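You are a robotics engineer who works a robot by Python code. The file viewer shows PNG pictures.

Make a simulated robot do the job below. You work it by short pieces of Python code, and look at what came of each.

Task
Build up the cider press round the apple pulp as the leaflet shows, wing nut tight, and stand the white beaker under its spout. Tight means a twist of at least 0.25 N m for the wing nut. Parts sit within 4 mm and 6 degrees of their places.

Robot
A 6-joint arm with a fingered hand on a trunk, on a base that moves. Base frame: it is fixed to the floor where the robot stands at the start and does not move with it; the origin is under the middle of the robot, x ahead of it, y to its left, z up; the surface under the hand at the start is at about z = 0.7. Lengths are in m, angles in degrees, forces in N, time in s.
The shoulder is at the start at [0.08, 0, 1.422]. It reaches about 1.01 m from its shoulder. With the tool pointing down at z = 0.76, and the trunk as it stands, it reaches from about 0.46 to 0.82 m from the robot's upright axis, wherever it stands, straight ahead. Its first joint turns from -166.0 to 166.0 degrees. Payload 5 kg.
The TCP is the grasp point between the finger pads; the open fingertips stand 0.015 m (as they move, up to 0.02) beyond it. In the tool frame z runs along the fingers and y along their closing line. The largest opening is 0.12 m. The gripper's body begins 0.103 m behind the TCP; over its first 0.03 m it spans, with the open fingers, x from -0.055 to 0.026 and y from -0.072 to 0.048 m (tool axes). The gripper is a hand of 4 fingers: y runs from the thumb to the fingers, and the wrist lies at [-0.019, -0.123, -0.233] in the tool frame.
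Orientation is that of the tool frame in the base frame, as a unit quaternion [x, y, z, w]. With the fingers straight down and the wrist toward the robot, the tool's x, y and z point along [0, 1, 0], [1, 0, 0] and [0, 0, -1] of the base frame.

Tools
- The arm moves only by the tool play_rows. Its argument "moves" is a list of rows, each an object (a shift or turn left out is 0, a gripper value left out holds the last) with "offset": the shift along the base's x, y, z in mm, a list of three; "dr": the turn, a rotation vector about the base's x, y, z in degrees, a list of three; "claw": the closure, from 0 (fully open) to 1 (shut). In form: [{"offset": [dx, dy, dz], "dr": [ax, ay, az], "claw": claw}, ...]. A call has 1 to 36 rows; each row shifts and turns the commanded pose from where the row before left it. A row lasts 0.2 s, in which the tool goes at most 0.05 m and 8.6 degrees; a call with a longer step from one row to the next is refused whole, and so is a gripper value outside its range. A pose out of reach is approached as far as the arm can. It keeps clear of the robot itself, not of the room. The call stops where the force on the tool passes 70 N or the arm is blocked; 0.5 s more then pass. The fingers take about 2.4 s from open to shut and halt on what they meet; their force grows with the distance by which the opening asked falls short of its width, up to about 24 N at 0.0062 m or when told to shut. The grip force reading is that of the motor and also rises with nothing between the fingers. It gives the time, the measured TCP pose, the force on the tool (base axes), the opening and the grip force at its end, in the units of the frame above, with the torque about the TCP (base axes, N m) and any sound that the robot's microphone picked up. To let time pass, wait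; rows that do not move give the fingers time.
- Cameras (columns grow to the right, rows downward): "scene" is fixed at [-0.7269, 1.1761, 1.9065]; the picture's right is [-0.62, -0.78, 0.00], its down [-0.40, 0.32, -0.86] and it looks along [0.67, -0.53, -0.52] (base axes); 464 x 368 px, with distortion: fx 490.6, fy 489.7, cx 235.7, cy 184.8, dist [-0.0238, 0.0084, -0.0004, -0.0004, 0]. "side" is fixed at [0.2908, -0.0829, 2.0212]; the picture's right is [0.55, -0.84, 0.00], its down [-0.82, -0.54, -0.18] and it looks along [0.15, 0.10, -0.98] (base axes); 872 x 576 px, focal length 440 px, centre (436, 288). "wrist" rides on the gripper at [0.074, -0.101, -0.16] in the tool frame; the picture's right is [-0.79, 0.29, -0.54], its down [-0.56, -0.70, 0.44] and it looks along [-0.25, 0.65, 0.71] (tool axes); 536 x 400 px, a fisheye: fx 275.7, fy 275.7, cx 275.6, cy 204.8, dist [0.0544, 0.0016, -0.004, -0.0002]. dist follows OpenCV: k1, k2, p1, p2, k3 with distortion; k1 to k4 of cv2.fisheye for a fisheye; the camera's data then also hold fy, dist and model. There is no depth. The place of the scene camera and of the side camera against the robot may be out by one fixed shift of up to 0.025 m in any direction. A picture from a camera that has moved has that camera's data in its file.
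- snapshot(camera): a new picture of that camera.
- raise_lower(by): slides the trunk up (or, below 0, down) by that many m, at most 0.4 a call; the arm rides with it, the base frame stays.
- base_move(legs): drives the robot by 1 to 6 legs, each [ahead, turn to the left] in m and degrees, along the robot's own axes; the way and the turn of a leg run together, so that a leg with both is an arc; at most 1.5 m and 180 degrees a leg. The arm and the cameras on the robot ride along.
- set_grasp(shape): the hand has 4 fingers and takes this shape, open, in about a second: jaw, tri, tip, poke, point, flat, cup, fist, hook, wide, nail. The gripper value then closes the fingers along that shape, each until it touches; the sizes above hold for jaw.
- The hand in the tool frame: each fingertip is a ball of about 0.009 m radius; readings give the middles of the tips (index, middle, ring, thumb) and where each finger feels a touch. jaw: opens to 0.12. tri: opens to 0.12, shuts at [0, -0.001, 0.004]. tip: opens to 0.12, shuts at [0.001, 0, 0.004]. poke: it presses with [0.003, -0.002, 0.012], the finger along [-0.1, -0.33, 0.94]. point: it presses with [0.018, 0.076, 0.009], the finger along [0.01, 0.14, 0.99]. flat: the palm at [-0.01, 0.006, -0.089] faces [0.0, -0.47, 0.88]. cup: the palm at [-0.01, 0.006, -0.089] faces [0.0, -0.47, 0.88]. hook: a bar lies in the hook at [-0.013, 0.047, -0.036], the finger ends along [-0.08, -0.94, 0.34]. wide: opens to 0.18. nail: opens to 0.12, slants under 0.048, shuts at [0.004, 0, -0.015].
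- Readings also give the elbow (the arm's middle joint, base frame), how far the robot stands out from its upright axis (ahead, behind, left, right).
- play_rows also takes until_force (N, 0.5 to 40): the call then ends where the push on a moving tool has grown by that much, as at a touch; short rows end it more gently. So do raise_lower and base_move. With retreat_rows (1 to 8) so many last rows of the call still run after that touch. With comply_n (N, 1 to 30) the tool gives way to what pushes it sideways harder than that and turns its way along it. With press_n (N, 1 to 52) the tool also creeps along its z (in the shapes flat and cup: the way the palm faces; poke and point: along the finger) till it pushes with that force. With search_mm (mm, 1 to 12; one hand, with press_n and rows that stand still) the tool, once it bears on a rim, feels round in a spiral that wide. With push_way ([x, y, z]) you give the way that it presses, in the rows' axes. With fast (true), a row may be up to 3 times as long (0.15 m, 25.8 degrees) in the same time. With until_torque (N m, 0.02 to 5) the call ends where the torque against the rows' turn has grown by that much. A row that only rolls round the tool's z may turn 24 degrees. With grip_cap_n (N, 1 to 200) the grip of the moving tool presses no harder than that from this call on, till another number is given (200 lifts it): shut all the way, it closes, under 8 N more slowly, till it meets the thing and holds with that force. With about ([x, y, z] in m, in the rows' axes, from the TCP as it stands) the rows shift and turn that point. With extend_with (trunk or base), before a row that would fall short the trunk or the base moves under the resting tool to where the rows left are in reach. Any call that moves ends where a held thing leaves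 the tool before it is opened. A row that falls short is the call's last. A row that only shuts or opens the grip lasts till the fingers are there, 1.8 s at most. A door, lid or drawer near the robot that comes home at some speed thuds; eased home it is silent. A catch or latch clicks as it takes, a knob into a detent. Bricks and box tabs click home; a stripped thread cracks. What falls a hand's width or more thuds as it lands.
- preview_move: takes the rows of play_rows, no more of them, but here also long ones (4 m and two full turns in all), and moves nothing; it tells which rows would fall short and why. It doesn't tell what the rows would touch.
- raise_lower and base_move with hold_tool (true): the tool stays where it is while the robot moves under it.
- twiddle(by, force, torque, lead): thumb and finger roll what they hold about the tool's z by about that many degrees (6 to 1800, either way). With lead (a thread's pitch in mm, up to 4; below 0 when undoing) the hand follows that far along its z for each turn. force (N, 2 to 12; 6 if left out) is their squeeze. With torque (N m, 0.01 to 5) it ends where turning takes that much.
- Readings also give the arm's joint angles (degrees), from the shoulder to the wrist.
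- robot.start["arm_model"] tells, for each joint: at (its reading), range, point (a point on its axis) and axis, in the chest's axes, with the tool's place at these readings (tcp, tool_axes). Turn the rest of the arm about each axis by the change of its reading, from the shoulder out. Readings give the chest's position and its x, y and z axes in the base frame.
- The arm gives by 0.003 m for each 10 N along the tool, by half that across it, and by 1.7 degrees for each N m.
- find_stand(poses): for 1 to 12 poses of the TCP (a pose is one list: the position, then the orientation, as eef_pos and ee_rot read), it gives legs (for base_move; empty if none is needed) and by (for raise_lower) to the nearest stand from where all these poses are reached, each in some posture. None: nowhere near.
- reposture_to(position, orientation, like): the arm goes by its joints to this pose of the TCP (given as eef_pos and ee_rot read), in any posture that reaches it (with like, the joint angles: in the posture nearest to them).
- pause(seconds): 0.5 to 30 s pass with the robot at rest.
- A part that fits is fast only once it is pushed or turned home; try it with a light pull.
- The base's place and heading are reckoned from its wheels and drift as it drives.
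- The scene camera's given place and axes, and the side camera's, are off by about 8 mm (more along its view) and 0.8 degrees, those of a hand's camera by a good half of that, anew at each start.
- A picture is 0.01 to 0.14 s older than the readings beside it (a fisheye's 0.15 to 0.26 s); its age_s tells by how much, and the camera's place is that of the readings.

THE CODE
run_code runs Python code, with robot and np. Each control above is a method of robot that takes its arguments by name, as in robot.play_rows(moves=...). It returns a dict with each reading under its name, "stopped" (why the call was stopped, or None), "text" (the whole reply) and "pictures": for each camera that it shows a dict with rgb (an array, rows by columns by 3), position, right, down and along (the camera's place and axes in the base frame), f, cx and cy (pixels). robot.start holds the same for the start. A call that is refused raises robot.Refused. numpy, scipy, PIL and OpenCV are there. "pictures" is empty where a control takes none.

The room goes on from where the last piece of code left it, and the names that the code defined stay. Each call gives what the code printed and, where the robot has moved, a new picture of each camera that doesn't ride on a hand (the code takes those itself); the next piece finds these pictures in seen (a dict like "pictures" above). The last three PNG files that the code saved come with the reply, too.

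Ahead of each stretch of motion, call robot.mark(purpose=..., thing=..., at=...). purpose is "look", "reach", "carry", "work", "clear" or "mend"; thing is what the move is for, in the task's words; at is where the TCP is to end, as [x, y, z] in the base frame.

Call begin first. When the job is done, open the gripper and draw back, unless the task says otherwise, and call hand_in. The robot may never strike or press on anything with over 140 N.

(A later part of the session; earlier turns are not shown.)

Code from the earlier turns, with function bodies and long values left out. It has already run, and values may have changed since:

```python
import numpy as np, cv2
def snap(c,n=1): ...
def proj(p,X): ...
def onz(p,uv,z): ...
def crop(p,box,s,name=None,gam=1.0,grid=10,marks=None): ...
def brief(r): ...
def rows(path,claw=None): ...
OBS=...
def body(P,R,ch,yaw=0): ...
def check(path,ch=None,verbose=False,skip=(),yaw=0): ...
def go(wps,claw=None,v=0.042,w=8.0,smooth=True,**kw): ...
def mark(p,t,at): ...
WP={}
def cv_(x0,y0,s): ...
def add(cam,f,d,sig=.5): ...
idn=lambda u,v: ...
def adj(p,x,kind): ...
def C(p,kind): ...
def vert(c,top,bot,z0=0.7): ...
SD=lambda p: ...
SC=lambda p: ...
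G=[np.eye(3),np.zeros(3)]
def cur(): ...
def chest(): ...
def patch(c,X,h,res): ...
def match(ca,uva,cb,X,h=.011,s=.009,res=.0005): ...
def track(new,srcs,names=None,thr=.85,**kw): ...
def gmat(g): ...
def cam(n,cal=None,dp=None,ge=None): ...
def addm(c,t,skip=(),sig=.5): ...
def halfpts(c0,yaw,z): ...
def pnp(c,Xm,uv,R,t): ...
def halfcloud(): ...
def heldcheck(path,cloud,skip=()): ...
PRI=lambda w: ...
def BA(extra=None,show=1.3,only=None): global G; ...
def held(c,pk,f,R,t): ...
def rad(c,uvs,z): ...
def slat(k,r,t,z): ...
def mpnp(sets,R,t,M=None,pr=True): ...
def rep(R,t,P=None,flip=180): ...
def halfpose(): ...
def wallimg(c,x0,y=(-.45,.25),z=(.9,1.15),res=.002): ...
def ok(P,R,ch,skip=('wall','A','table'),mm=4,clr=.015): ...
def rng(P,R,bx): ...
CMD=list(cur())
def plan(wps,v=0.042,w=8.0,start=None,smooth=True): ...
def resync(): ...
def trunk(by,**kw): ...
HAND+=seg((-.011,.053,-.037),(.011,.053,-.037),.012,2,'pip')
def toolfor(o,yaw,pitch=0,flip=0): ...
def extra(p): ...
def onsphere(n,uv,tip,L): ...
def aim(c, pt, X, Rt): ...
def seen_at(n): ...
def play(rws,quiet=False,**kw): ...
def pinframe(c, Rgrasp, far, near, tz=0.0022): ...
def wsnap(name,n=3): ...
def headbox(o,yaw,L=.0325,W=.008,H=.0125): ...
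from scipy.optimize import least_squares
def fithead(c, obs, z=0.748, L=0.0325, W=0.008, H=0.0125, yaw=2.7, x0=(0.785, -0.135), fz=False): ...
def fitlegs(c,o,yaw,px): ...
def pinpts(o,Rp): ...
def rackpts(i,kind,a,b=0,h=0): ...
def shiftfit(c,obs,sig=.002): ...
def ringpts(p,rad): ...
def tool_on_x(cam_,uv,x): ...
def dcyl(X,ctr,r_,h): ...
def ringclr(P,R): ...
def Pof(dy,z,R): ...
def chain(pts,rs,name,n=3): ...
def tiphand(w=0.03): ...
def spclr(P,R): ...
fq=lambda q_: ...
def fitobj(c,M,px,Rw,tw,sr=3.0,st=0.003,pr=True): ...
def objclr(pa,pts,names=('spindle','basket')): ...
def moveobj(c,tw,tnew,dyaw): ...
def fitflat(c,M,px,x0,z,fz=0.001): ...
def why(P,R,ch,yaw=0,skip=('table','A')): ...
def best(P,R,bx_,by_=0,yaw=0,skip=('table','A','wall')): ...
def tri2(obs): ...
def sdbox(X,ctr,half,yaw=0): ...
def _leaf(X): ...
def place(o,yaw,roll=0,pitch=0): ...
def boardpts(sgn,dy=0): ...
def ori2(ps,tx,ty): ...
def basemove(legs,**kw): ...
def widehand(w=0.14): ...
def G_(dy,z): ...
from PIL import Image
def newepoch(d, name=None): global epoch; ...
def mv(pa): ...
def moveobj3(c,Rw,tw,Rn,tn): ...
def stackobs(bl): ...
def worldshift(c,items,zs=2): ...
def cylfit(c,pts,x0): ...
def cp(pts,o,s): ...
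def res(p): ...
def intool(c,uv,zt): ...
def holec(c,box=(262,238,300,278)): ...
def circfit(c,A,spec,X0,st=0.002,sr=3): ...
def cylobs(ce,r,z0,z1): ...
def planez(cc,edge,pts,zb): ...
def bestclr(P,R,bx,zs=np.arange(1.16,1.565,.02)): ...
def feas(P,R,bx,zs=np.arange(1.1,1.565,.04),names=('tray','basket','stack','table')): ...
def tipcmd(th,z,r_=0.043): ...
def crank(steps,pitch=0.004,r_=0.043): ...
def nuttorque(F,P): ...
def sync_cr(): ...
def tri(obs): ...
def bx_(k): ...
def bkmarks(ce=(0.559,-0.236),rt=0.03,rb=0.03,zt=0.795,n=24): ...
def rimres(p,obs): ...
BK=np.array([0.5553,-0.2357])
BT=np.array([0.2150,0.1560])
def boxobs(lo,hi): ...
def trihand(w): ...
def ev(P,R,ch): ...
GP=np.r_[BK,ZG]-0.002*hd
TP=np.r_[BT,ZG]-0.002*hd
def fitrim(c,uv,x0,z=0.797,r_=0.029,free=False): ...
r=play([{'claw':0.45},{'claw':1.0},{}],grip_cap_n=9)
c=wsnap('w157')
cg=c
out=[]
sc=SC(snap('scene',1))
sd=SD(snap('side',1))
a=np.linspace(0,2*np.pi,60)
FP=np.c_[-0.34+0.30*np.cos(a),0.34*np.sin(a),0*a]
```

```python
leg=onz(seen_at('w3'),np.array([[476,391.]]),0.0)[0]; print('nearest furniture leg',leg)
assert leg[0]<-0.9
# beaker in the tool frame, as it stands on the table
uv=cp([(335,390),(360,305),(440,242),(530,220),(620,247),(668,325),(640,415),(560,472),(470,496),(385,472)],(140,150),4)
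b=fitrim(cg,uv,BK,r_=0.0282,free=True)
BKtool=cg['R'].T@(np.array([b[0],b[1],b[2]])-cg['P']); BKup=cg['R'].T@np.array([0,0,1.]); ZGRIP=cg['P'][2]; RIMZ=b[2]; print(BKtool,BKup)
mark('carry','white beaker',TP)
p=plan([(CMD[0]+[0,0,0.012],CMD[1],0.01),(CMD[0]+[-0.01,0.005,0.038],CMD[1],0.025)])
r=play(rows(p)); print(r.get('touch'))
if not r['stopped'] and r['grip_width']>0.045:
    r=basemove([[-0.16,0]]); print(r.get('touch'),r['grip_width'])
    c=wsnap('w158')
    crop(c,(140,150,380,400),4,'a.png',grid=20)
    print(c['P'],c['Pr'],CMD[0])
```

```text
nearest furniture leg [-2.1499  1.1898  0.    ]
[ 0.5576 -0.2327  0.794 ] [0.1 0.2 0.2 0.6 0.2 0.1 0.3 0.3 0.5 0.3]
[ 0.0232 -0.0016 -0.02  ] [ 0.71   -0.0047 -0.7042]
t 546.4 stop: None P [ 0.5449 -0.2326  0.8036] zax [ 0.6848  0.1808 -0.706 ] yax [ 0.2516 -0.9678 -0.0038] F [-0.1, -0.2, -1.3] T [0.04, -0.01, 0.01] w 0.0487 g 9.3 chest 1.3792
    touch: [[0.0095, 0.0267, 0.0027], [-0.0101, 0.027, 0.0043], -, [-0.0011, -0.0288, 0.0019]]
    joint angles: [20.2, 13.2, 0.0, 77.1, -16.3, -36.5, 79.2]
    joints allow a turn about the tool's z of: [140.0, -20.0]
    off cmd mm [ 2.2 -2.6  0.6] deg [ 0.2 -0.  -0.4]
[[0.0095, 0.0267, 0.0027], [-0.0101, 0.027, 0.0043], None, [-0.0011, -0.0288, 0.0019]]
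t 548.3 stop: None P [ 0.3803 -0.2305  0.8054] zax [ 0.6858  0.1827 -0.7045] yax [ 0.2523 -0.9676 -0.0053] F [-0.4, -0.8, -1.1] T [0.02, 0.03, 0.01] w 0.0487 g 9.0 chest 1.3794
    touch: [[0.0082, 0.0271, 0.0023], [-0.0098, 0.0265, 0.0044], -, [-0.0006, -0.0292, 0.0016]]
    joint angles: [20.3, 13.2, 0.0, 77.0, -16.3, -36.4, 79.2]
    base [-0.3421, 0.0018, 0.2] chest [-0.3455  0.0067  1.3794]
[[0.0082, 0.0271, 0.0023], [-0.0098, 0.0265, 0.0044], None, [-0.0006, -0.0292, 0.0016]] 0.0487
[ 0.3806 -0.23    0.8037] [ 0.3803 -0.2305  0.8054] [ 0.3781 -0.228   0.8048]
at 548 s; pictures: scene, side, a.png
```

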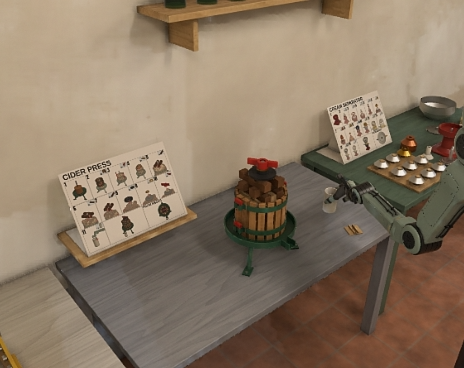

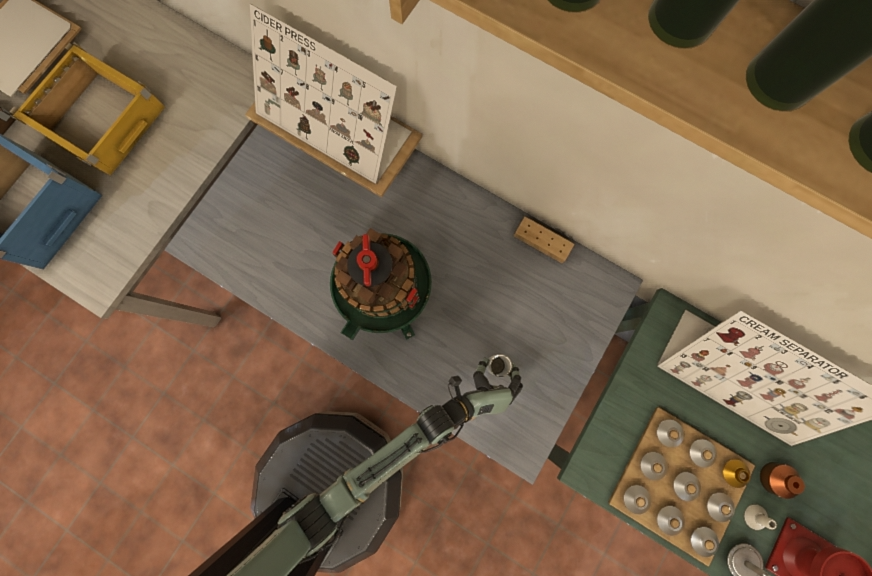

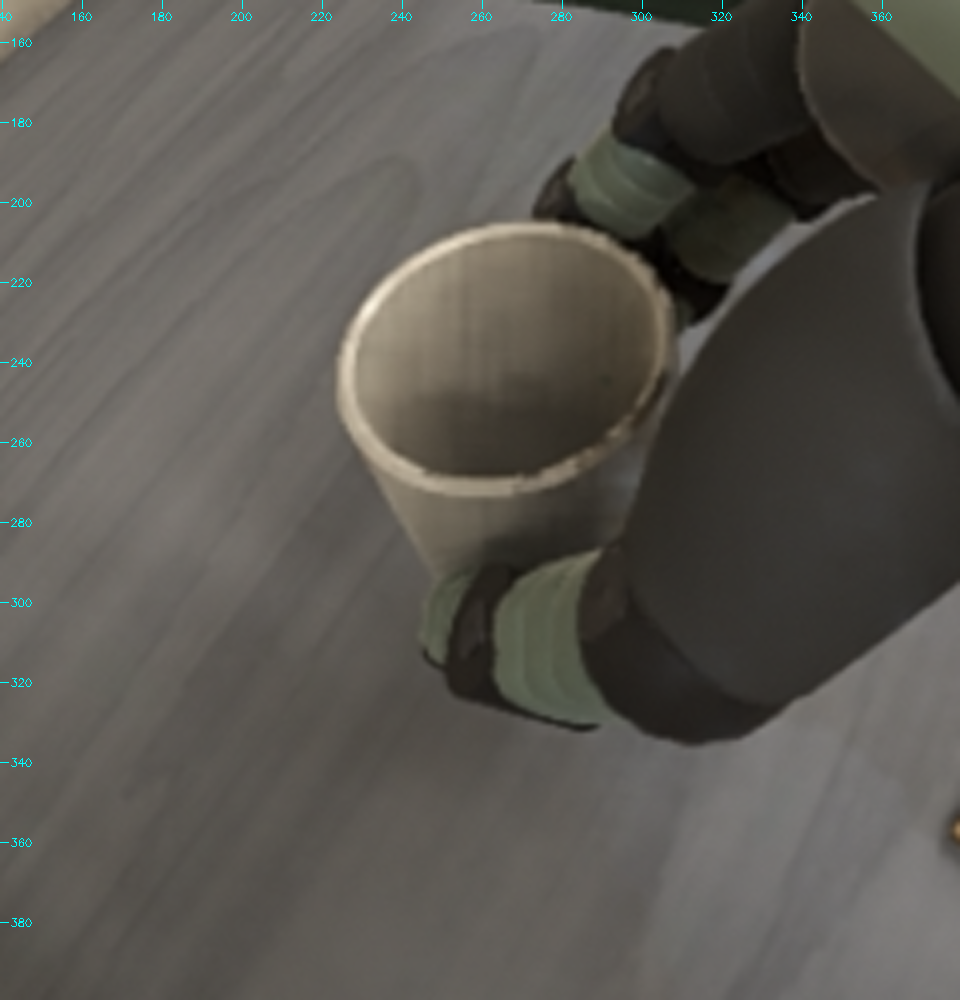

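```python
Rb=CMD[1].copy()
TPz=np.r_[BT,RIMZ]-Rb@BKtool; print(TPz)
p3=plan([(np.array([0.265,-0.10,ZGRIP+0.035]),Rb),(np.array([0.208,0.02,ZGRIP+0.018]),Rb),(TPz+[-0.004,-0.055,0.010],Rb,0.025)],v=0.04)
HAND[:]=trihand(0.056); check(p3,skip=('beaker',))
p4=plan([(TPz+[0,0,0.009],Rb),(TPz,Rb)],v=0.02,start=p3[-1]); check(p4,skip=('beaker',))
pv=robot.preview_move(moves=[dict(d,offset=[float(a) for a in G[0].T@np.array(d['offset'])],dr=[float(a) for a in G[0].T@np.array(d['dr'])]) for d in rows(p3)+rows(p4)])['text']; print(pv)
if pv.startswith('every row'):
    r=play(rows(p3)+[{}]); print(r.get('touch'))
    c=wsnap('w159'); print(c['P'],c['Pr'],CMD[0])
    SPC=np.array([[0.2233,0.1403,0.8149],[0.2235,0.1402,0.8391],[0.2223,0.1739,0.8151],[0.2226,0.1749,0.8392]])
    crop(c,(0,100,400,400),3,'a.png',grid=20,gam=0.7,marks=SPC)
```

```text
[0.2133 0.1539 0.7635]
rows 13 joint margin (np.float64(37.7), 13, array([-31.,  -9.,   0.,  97., -53., -67., 134.])) elbow (np.float64(0.03), np.float64(-0.016), 9) {'tray': (0.023, 'thumb', 13), 'spout': (0.033, 'thumb', 13)}
rows 6 joint margin (np.float64(31.7), 6, array([-39.,  -3.,   0.,  90., -55., -72., 140.])) elbow (np.float64(0.061), np.float64(-0.012), 0) {'tray': (0.021, 'thumb', 3), 'table': (0.041, 'middle', 6), 'spout': (0.032, 'thumb', 3)}
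every row is in reach
fingertips at the last pose, as now bent (base frame): [[0.238, 0.12, 0.767], [0.222, 0.116, 0.751], [0.141, 0.133, 0.794], [0.211, 0.184, 0.76]]
t 551.2 stop: None P [0.2118 0.0955 0.7722] zax [ 0.6863  0.1818 -0.7042] yax [ 0.2535 -0.9673 -0.0027] F [-0.8, 0.0, -0.7] T [-0.01, -0.02, 0.03] w 0.049 g 9.1 chest 1.3791
    touch: [[0.0085, 0.027, 0.003], [-0.0108, 0.025, 0.0049], -, [0.0002, -0.0295, 0.0014]]
    joint angles: [-30.8, -8.5, 0.0, 96.9, -52.9, -66.9, 134.5]
    joints allow a turn about the tool's z of: [80.0, -40.0]
    off cmd mm [ 2.5 -3.4 -1.3] deg [ 0.1 -0.1 -0.4]
[[0.0085, 0.027, 0.003], [-0.0108, 0.025, 0.0049], None, [0.0002, -0.0295, 0.0014]]
[0.2125 0.0943 0.7712] [0.2118 0.0955 0.7722] [0.2093 0.0989 0.7735]
at 551 s; pictures: scene, side, a.png
```

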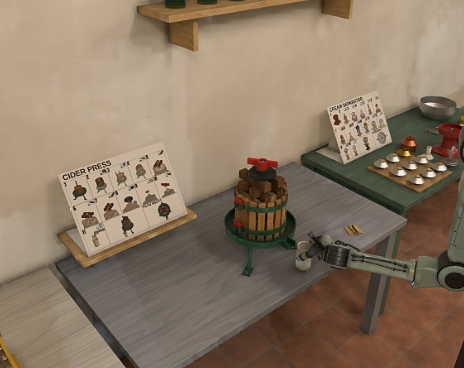

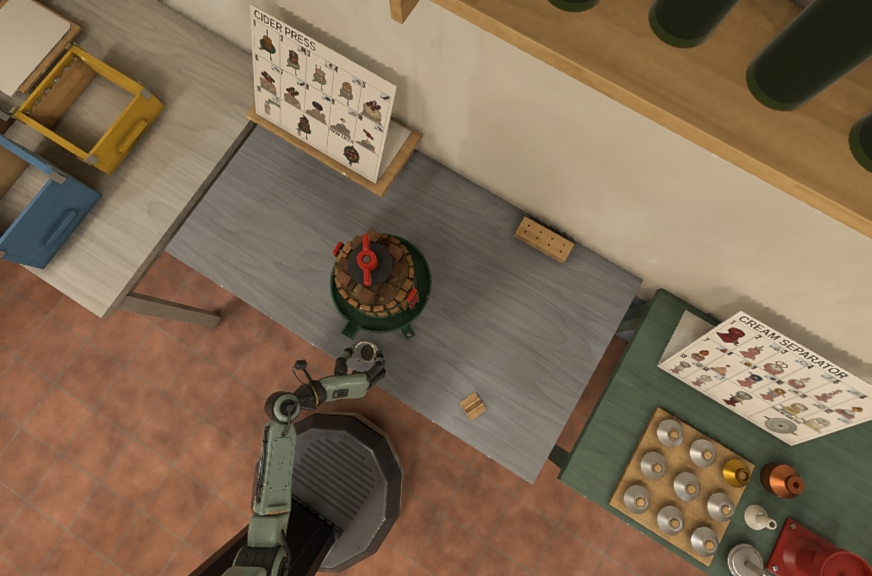

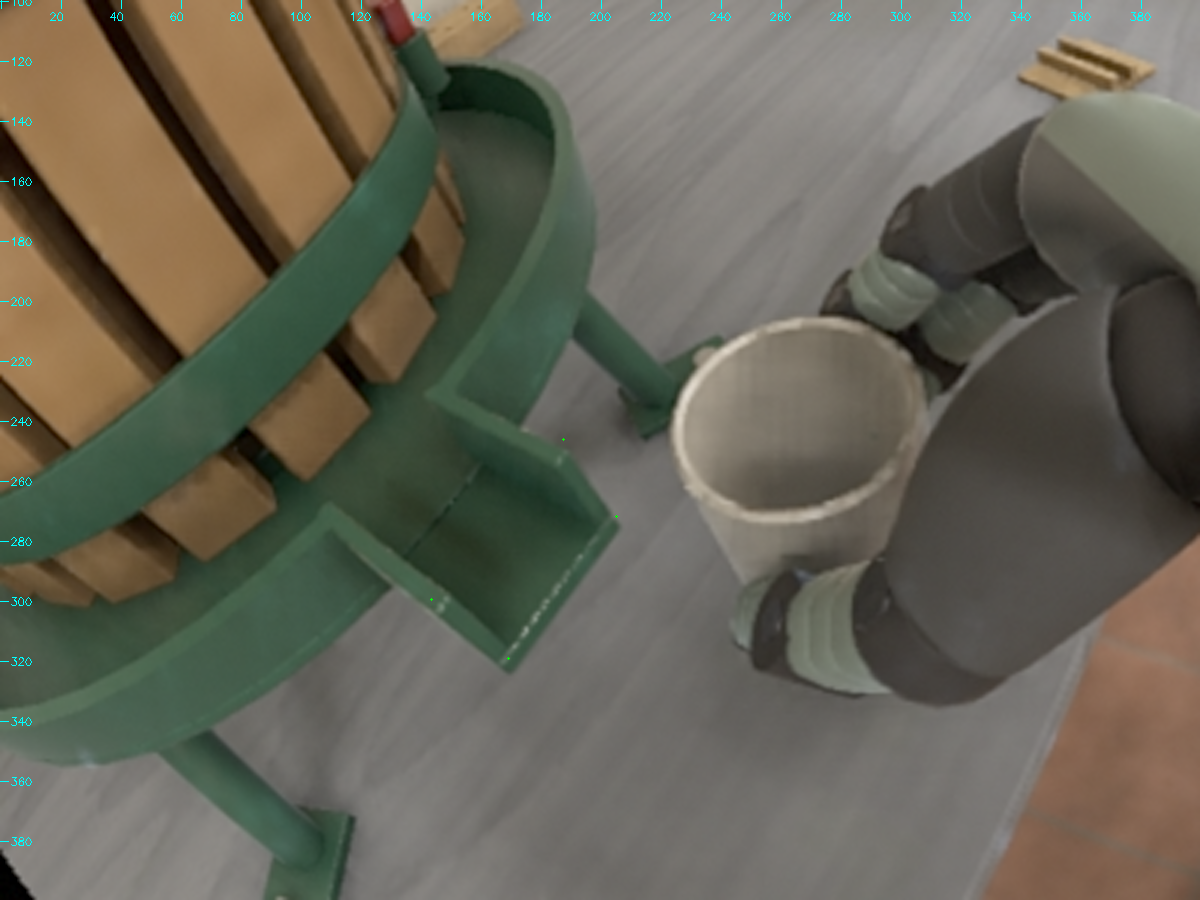

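```python
SPM=np.array([[0.2232,0.1401,0.815],[0.2232,0.1401,0.839],[0.2222,0.1746,0.815],[0.2222,0.1746,0.839]])
uv=cp([(621,523),(568,451),(510,674),(434,615)],(0,100),3)
def fitsp(c,uv,idx=[0,1,2,3]):
    o=[]
    for sz in (1e-4,0.002,0.02):
        s=least_squares(lambda p:np.r_[(proj(c,SPM[idx]+p/1000)-uv).ravel()/0.7,p[2]/1000/sz],np.zeros(3)); print(sz,np.round(s.x,1),np.round(s.fun[:-1]*.7,1)); o.append(s.x/1000)
    return o[1]
dS=fitsp(c,uv)
uvr=cp([(671,430),(700,360),(750,328),(810,316),(880,332),(925,385),(915,445),(860,503),(790,524),(715,510)],(0,100),3)
rim_pred=c['P']+c['R']@BKtool; print(rim_pred)
b=fitrim(c,uvr,rim_pred,z=rim_pred[2],r_=0.0282,free=True)
lip=SPM[:,:2].mean(0)+dS[:2]; goal=lip-0.008*np.array([np.cos(np.radians(1.9)),np.sin(np.radians(1.9))]); print(lip,goal,goal-rim_pred[:2])
```

```text
0.0001 [-2.1  1.5  0. ] [-0.2  0.8 -0.  -0.  -0.4 -0.1  0.6 -0.5]
0.002 [-2.7  1.6  0.8] [-0.   0.7  0.  -0.3 -0.4  0.1  0.4 -0.4]
0.02 [-2.9  1.6  1. ] [ 0.   0.7  0.1 -0.4 -0.4  0.2  0.3 -0.4]
[0.2143 0.0963 0.8017]
[0.2112 0.0987 0.8058] [0.6 0.8 0.5 0.1 0.6 0.1 0.1 0.4 0.1 0.1]
[0.22   0.1589] [0.212  0.1587] [-0.0023  0.0624]
at 551 s; pictures: none, as the robot has not moved
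```

```python
sh=np.array([-0.0018,0.0615,-0.003])
p=plan([(CMD[0]+sh*[1,0.5,0.7],CMD[1]),(CMD[0]+sh,CMD[1])],v=0.0105)
mark('carry','white beaker',np.r_[goal,RIMZ]-Rb@BKtool)
r=play(rows(p)+[{}],until_force=4); print(r.get('touch'))
c=wsnap('w160'); print(c['P'],c['Pr'],CMD[0])
crop(c,(150,150,370,370),5,'a.png',grid=20,gam=0.7,marks=SPM+dS)
```

```text
t 554.2 stop: None P [0.2112 0.1583 0.7685] zax [ 0.6863  0.1829 -0.704 ] yax [ 0.2525 -0.9676 -0.0052] F [-0.1, 0.6, -1.0] T [-0.02, 0.01, -0.04] w 0.0491 g 8.8 chest 1.3791
    touch: [[0.0087, 0.0265, 0.0031], [-0.0099, 0.0251, 0.0052], -, [0.0, -0.0298, 0.0018]]
    joint angles: [-39.8, -3.4, 0.0, 91.3, -54.6, -73.8, 140.5]
    joints allow a turn about the tool's z of: [60.0, -80.0]
    off cmd mm [ 3.7 -2.1 -2. ] deg [ 0.2 -0.1 -0.4]
[[0.0087, 0.0265, 0.0031], [-0.0099, 0.0251, 0.0052], None, [0.0, -0.0298, 0.0018]]
[0.2098 0.158  0.7697] [0.2112 0.1583 0.7685] [0.2075 0.1604 0.7705]
at 554 s; pictures: scene, side, a.png
```

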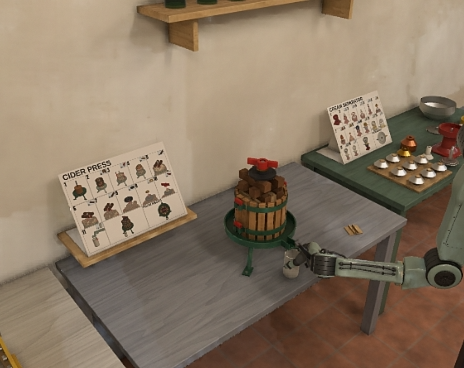

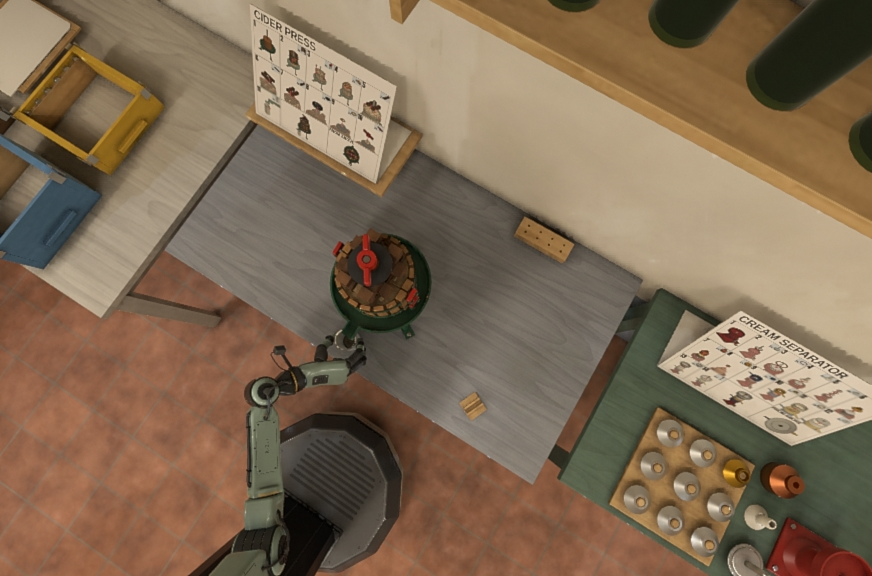

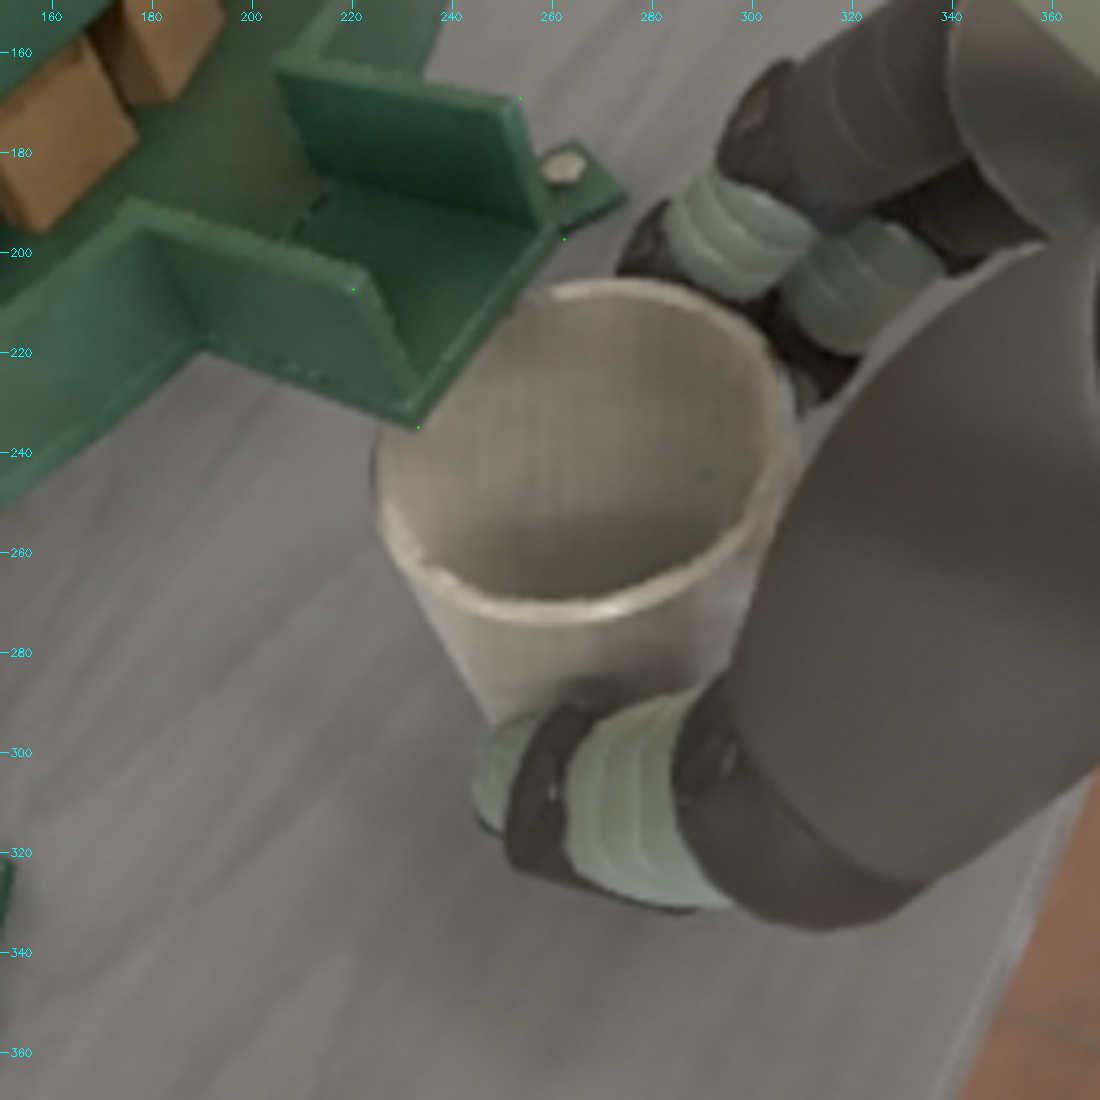

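```python
uv=cp([(560,237),(517,97),(416,432),(350,288)],(150,150),5); dS2=fitsp(c,uv)
rim_pred=c['P']+c['R']@BKtool
goal=SPM[:,:2].mean(0)+dS2[:2]-0.008*np.array([1,0.033]); e=goal-rim_pred[:2]; print(rim_pred,goal,e)
e=np.clip(e,-0.003,0.003)*1000
rw=[{'offset':[e[0]/2,e[1]/2,-1.5]}]*2+[{'offset':[0,0,-1.0]}]*10
r=play(rw,until_force=2); print(r.get('touch'),r['ft_force'])
c=wsnap('w161'); print(c['P'],c['Pr'],CMD[0])
crop(c,(150,150,370,370),5,'a.png',grid=20,gam=0.7,marks=SPM+dS2)
```

```text
0.0001 [-1.6  1.1  0. ] [ 0.1  0.5  0.   0.6 -0.2 -1.2  0.1  0.3]
0.002 [-2.8  2.1  1.3] [ 0.3  0.4  0.2  0.2 -0.3 -0.8 -0.2  0.3]
0.02 [-3.3  2.5  1.9] [ 0.4  0.4  0.2 -0.  -0.3 -0.7 -0.3  0.3]
[0.2115 0.16   0.8002] [0.2119 0.1592] [ 0.0004 -0.0008]
t 556.0 stop: stopped in row 7: the force on the tool changed by as much as was asked; the commanded pose now lies on the row's line, as far along as the tool got P [0.2129 0.1572 0.7652] zax [ 0.6842  0.1833 -0.7059] yax [ 0.2541 -0.9672 -0.0048] F [0.7, 0.1, -0.7] T [0.03, 0.01, 0.03] w 0.0493 g 8.7 chest 1.379
    touch: [[0.0093, 0.0264, 0.0028], [-0.0096, 0.0254, 0.0049], -, [0.0002, -0.0293, 0.0021]]
    joint angles: [-39.6, -3.3, 0.0, 90.5, -54.7, -73.3, 140.9]
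    joints allow a turn about the tool's z of: [60.0, -80.0]
    stopped in row 7: the force on the tool changed by as much as was asked; the commanded pose now lies on the row's line, as far along as the tool got
    off cmd mm [0. 0. 0.] deg [0. 0. 0.]
[[0.0093, 0.0264, 0.0028], [-0.0096, 0.0254, 0.0049], None, [0.0002, -0.0293, 0.0021]] [0.7, 0.1, -0.7]
[0.2119 0.158  0.7637] [0.2129 0.1572 0.7652] [0.2129 0.1572 0.7652]
at 556 s; pictures: scene, side, a.png
```

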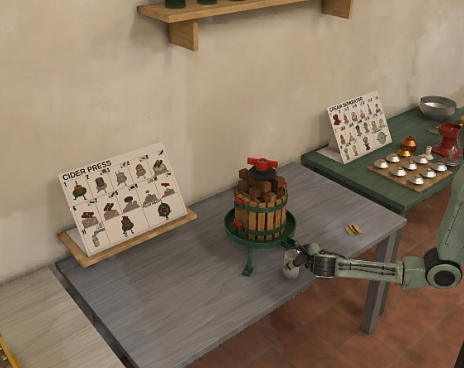

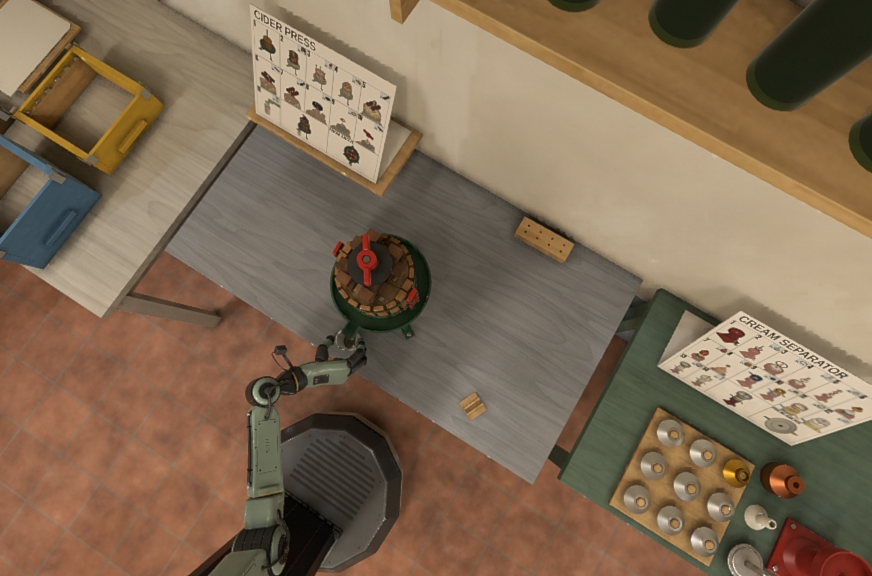

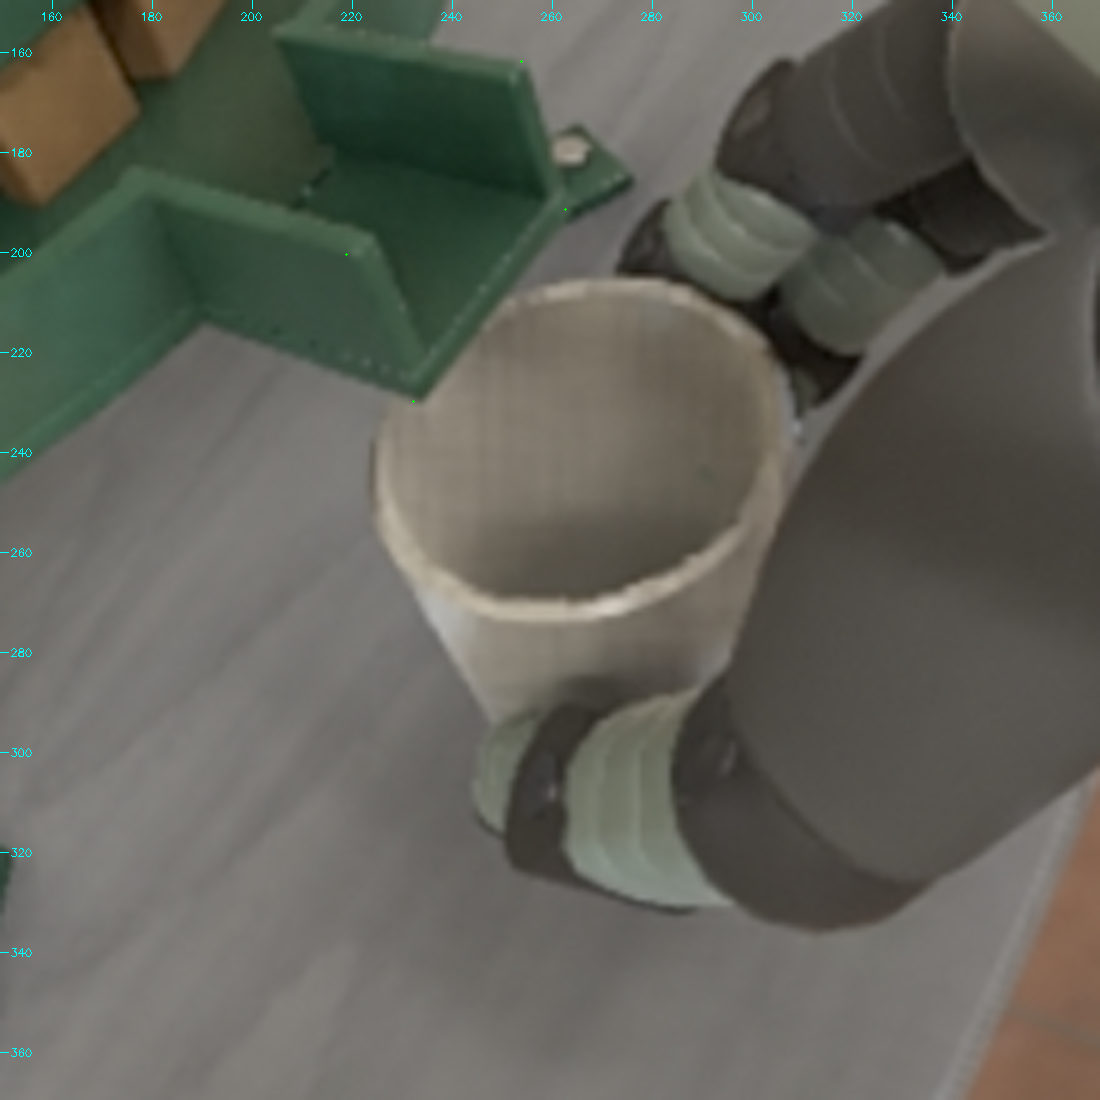

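```python
Rb=CMD[1].copy(); zt_=Rb[:,2]
p=plan([(CMD[0]-0.04*zt_,Rb,0.016),(CMD[0]-0.09*zt_+[0,0,0.01],Rb,0.03),(CMD[0]-0.11*zt_+[0,0,0.07],Rb,0.035)])
OBS['beaker']=cylobs((0.2135,0.160),0.029,0.70,0.797)
HAND[:]=trihand(0.09); check(p)
pv=robot.preview_move(moves=[dict(d,offset=[float(a) for a in G[0].T@np.array(d['offset'])],dr=[float(a) for a in G[0].T@np.array(d['dr'])]) for d in rows(p)])['text']; print(pv)
if pv.startswith('every row'):
    mark('clear','white beaker',p[-1][0])
    r=play([{'offset':[0,0,-0.6]},{'claw':0.5},{'claw':0.25}]); print(r['fingertips'],r.get('touch'),r.get('sound'))
    if r['grip_width']>0.075 and not r.get('touch'):
        r=play(rows(p,claw=lambda s:0.25*(1-s))+[{},{}]); print(r.get('touch'),r.get('sound'))
    c=wsnap('w162'); print(c['P'],c['Pr'],CMD[0])
    crop(c,(0,0,536,400),2,'a.png',grid=50,gam=0.8,marks=np.r_[SPM+dS2,bkmarks(goal,0.0282,0.0282,0.794)])
```

```text
rows 9 joint margin (np.float64(22.1), 9, array([-46., -12.,   0., 124., -54., -93., 124.])) elbow (np.float64(0.046), np.float64(-0.034), 7) {'tray': (0.031, 'index', 3), 'table': (0.042, 'middle', 0), 'beaker': (0.013, 'thumb', 0), 'spout': (0.036, 'index', 3)}
every row is in reach
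fingertips at the last pose, as now bent (base frame): [[0.157, 0.105, 0.916], [0.141, 0.102, 0.901], [0.06, 0.119, 0.943], [0.131, 0.17, 0.911]]
t 558.1 stop: None P [0.2105 0.1576 0.7634] zax [ 0.6839  0.1851 -0.7057] yax [ 0.2549 -0.967  -0.0067] F [0.3, 0.0, 0.1] T [-0.01, -0.04, -0.02] w 0.0891 g 0.0 chest 1.3791
    mean force: [0.01, 0.06, 0.09]
    joint angles: [-39.7, -3.4, 0.0, 90.5, -54.8, -73.2, 141.2]
    joints allow a turn about the tool's z of: [60.0, -80.0]
    off cmd mm [-2.4  0.4 -1.2] deg [0.1 0.  0. ]
[[0.0124, 0.0541, 0.0047], [-0.0108, 0.0543, 0.0035], [-0.0328, -0.0076, -0.0662], [0.0002, -0.0552, 0.0032]] None None
t 560.4 stop: None P [0.1356 0.1354 0.9128] zax [ 0.6839  0.184  -0.706 ] yax [ 0.2559 -0.9667 -0.0041] F [0.6, -0.2, -0.9] T [0.0, -0.02, -0.02] w 0.1197 g 0.2 chest 1.3791
    mean force: [-0.63, 0.23, -0.07]
    joint angles: [-46.1, -12.0, 0.0, 124.0, -53.8, -93.0, 124.6]
    joints allow a turn about the tool's z of: [40.0, -20.0]
    off cmd mm [-2.  -1.7  0.6] deg [-0.  -0.   0.1]
None None
[0.1363 0.1366 0.9136] [0.1356 0.1354 0.9128] [0.1376 0.1371 0.9122]
at 560 s; pictures: scene, side, a.png
```

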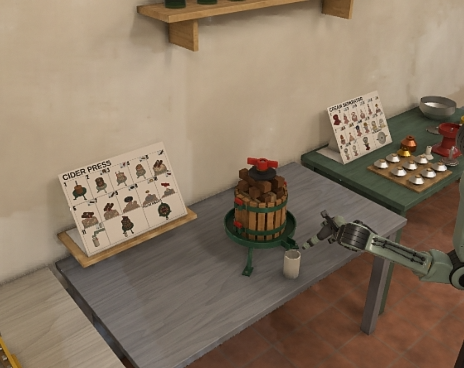

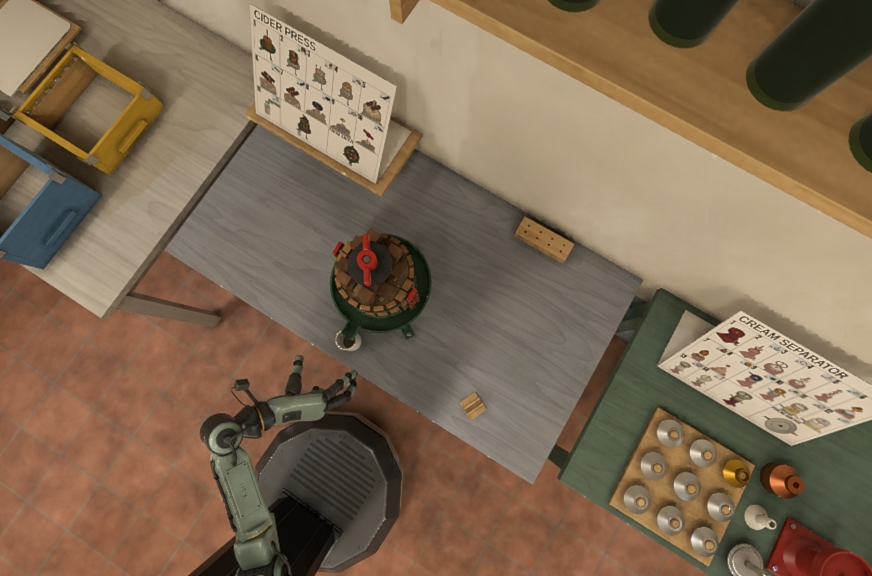

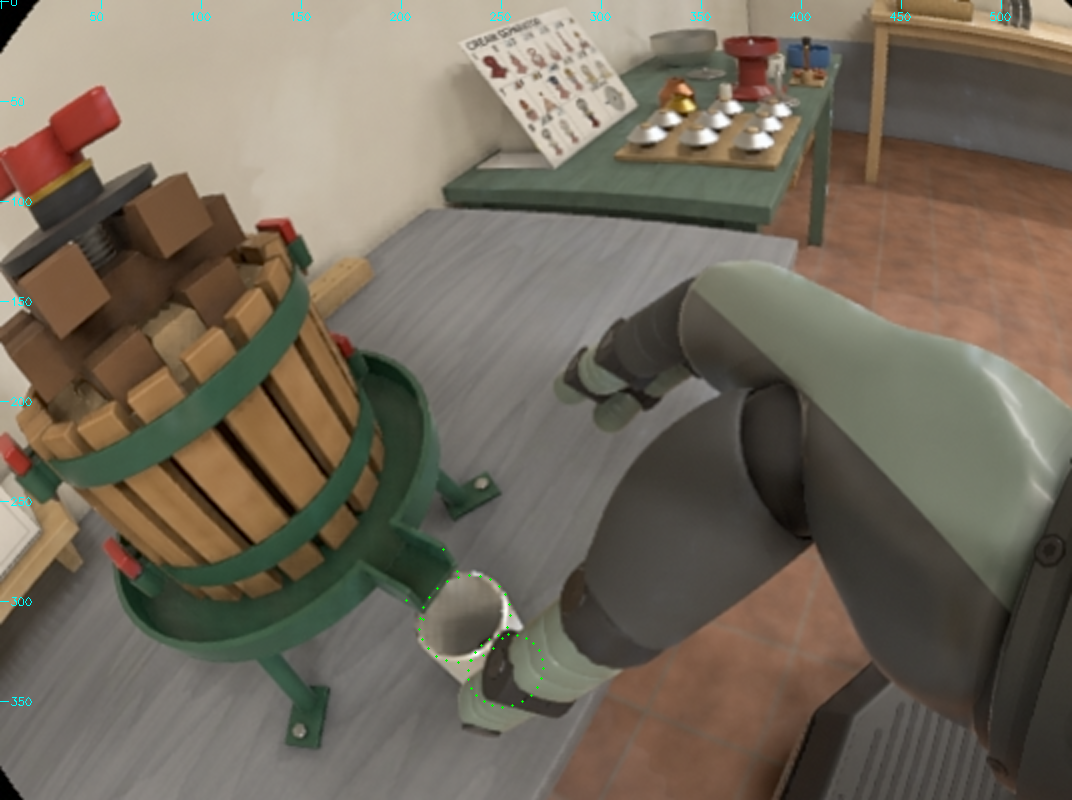

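```python
c=wsnap('w163',5)
crop(c,(0,30,200,320),4,'a.png',grid=0,gam=0.75)
sd=SD(snap('side',5)); sc=SC(snap('scene',5))
a=crop(sd,(315,220,445,365),6,None,grid=0,gam=0.75); b=crop(sc,(212,145,316,290),6,None,grid=0,gam=0.75)
Image.fromarray(np.hstack([a,b])).save('b.png')
crop(c,(170,250,280,350),9,'c.png',grid=10,gam=0.8,marks=np.r_[SPM+dS2,bkmarks(goal,0.0282,0.0282,0.794)[:24]])
```

```text
at 560 s; pictures: a.png, b.png, c.png
```

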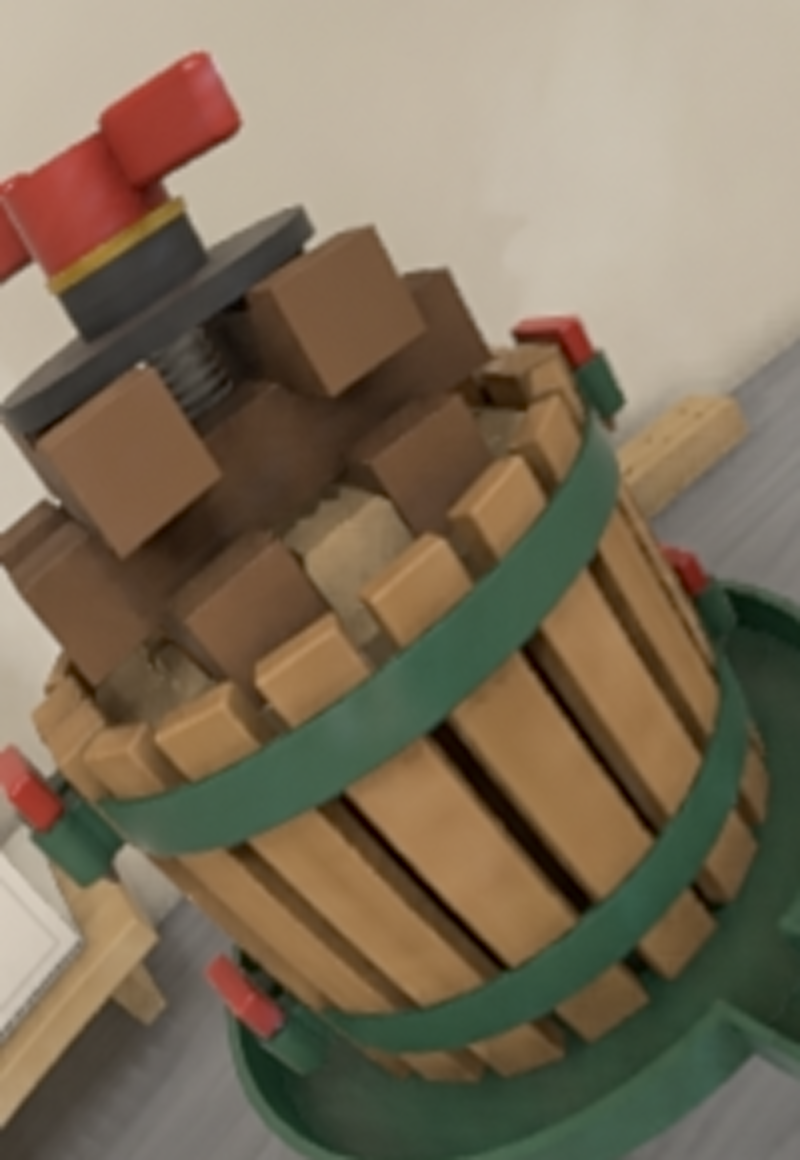

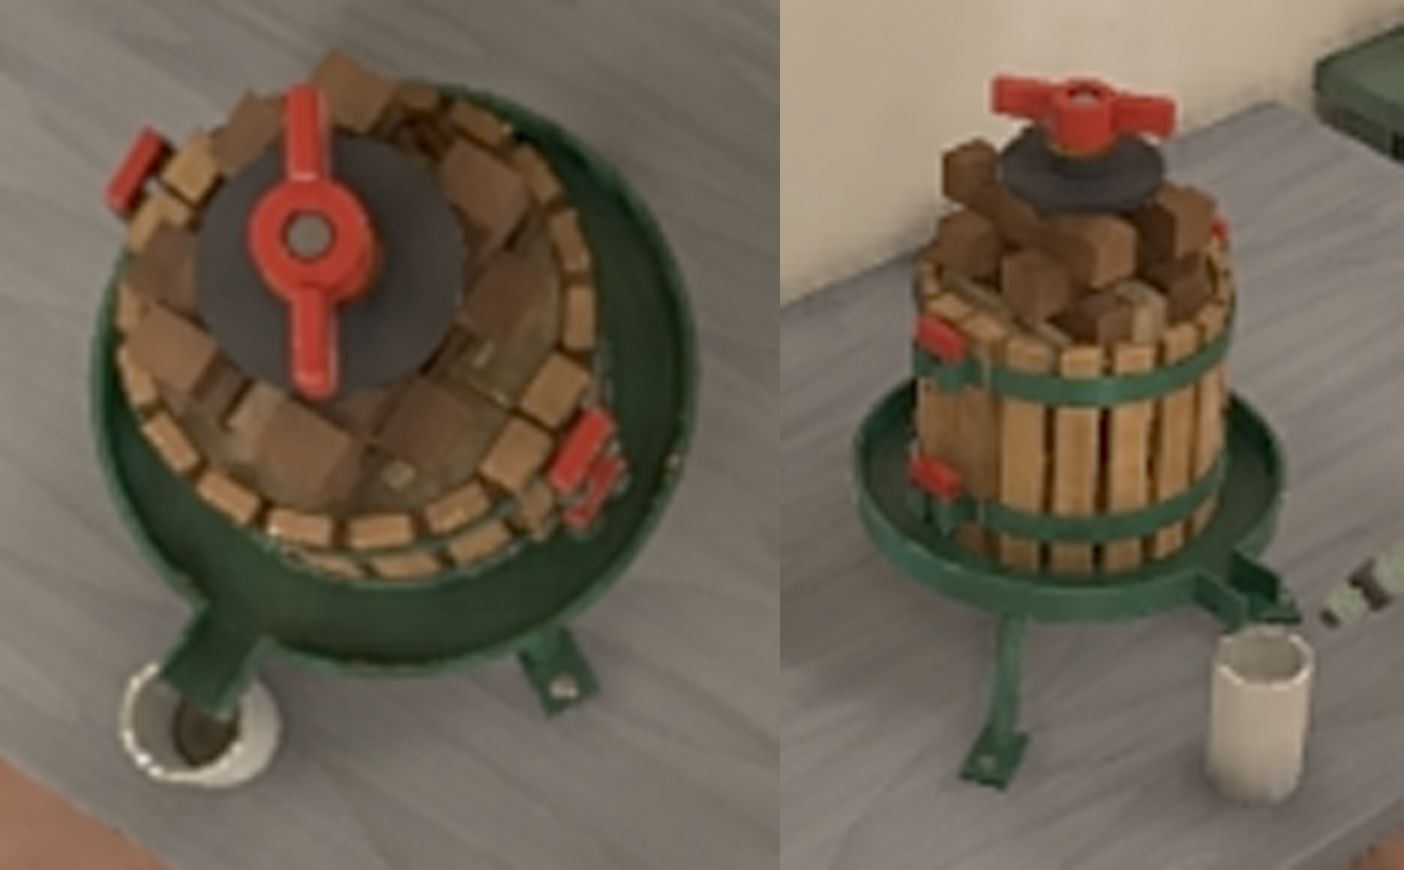

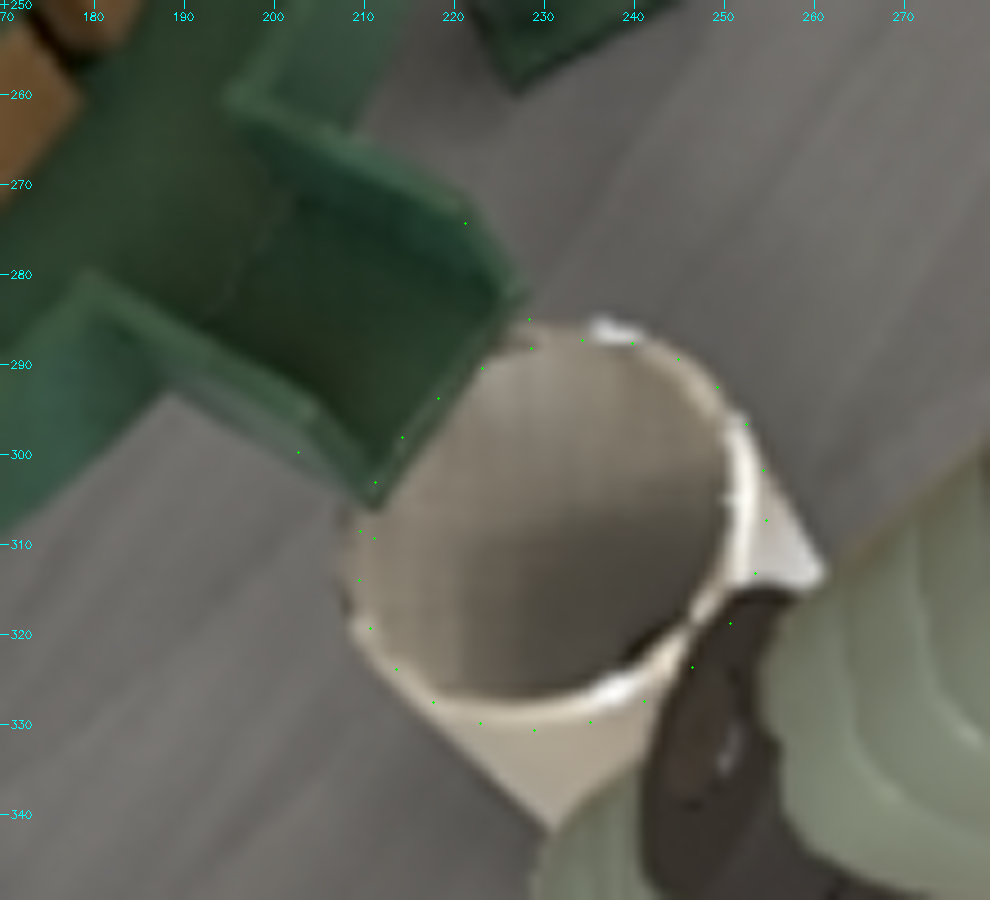

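Request:
hand_in()

```text
Handed in.
```

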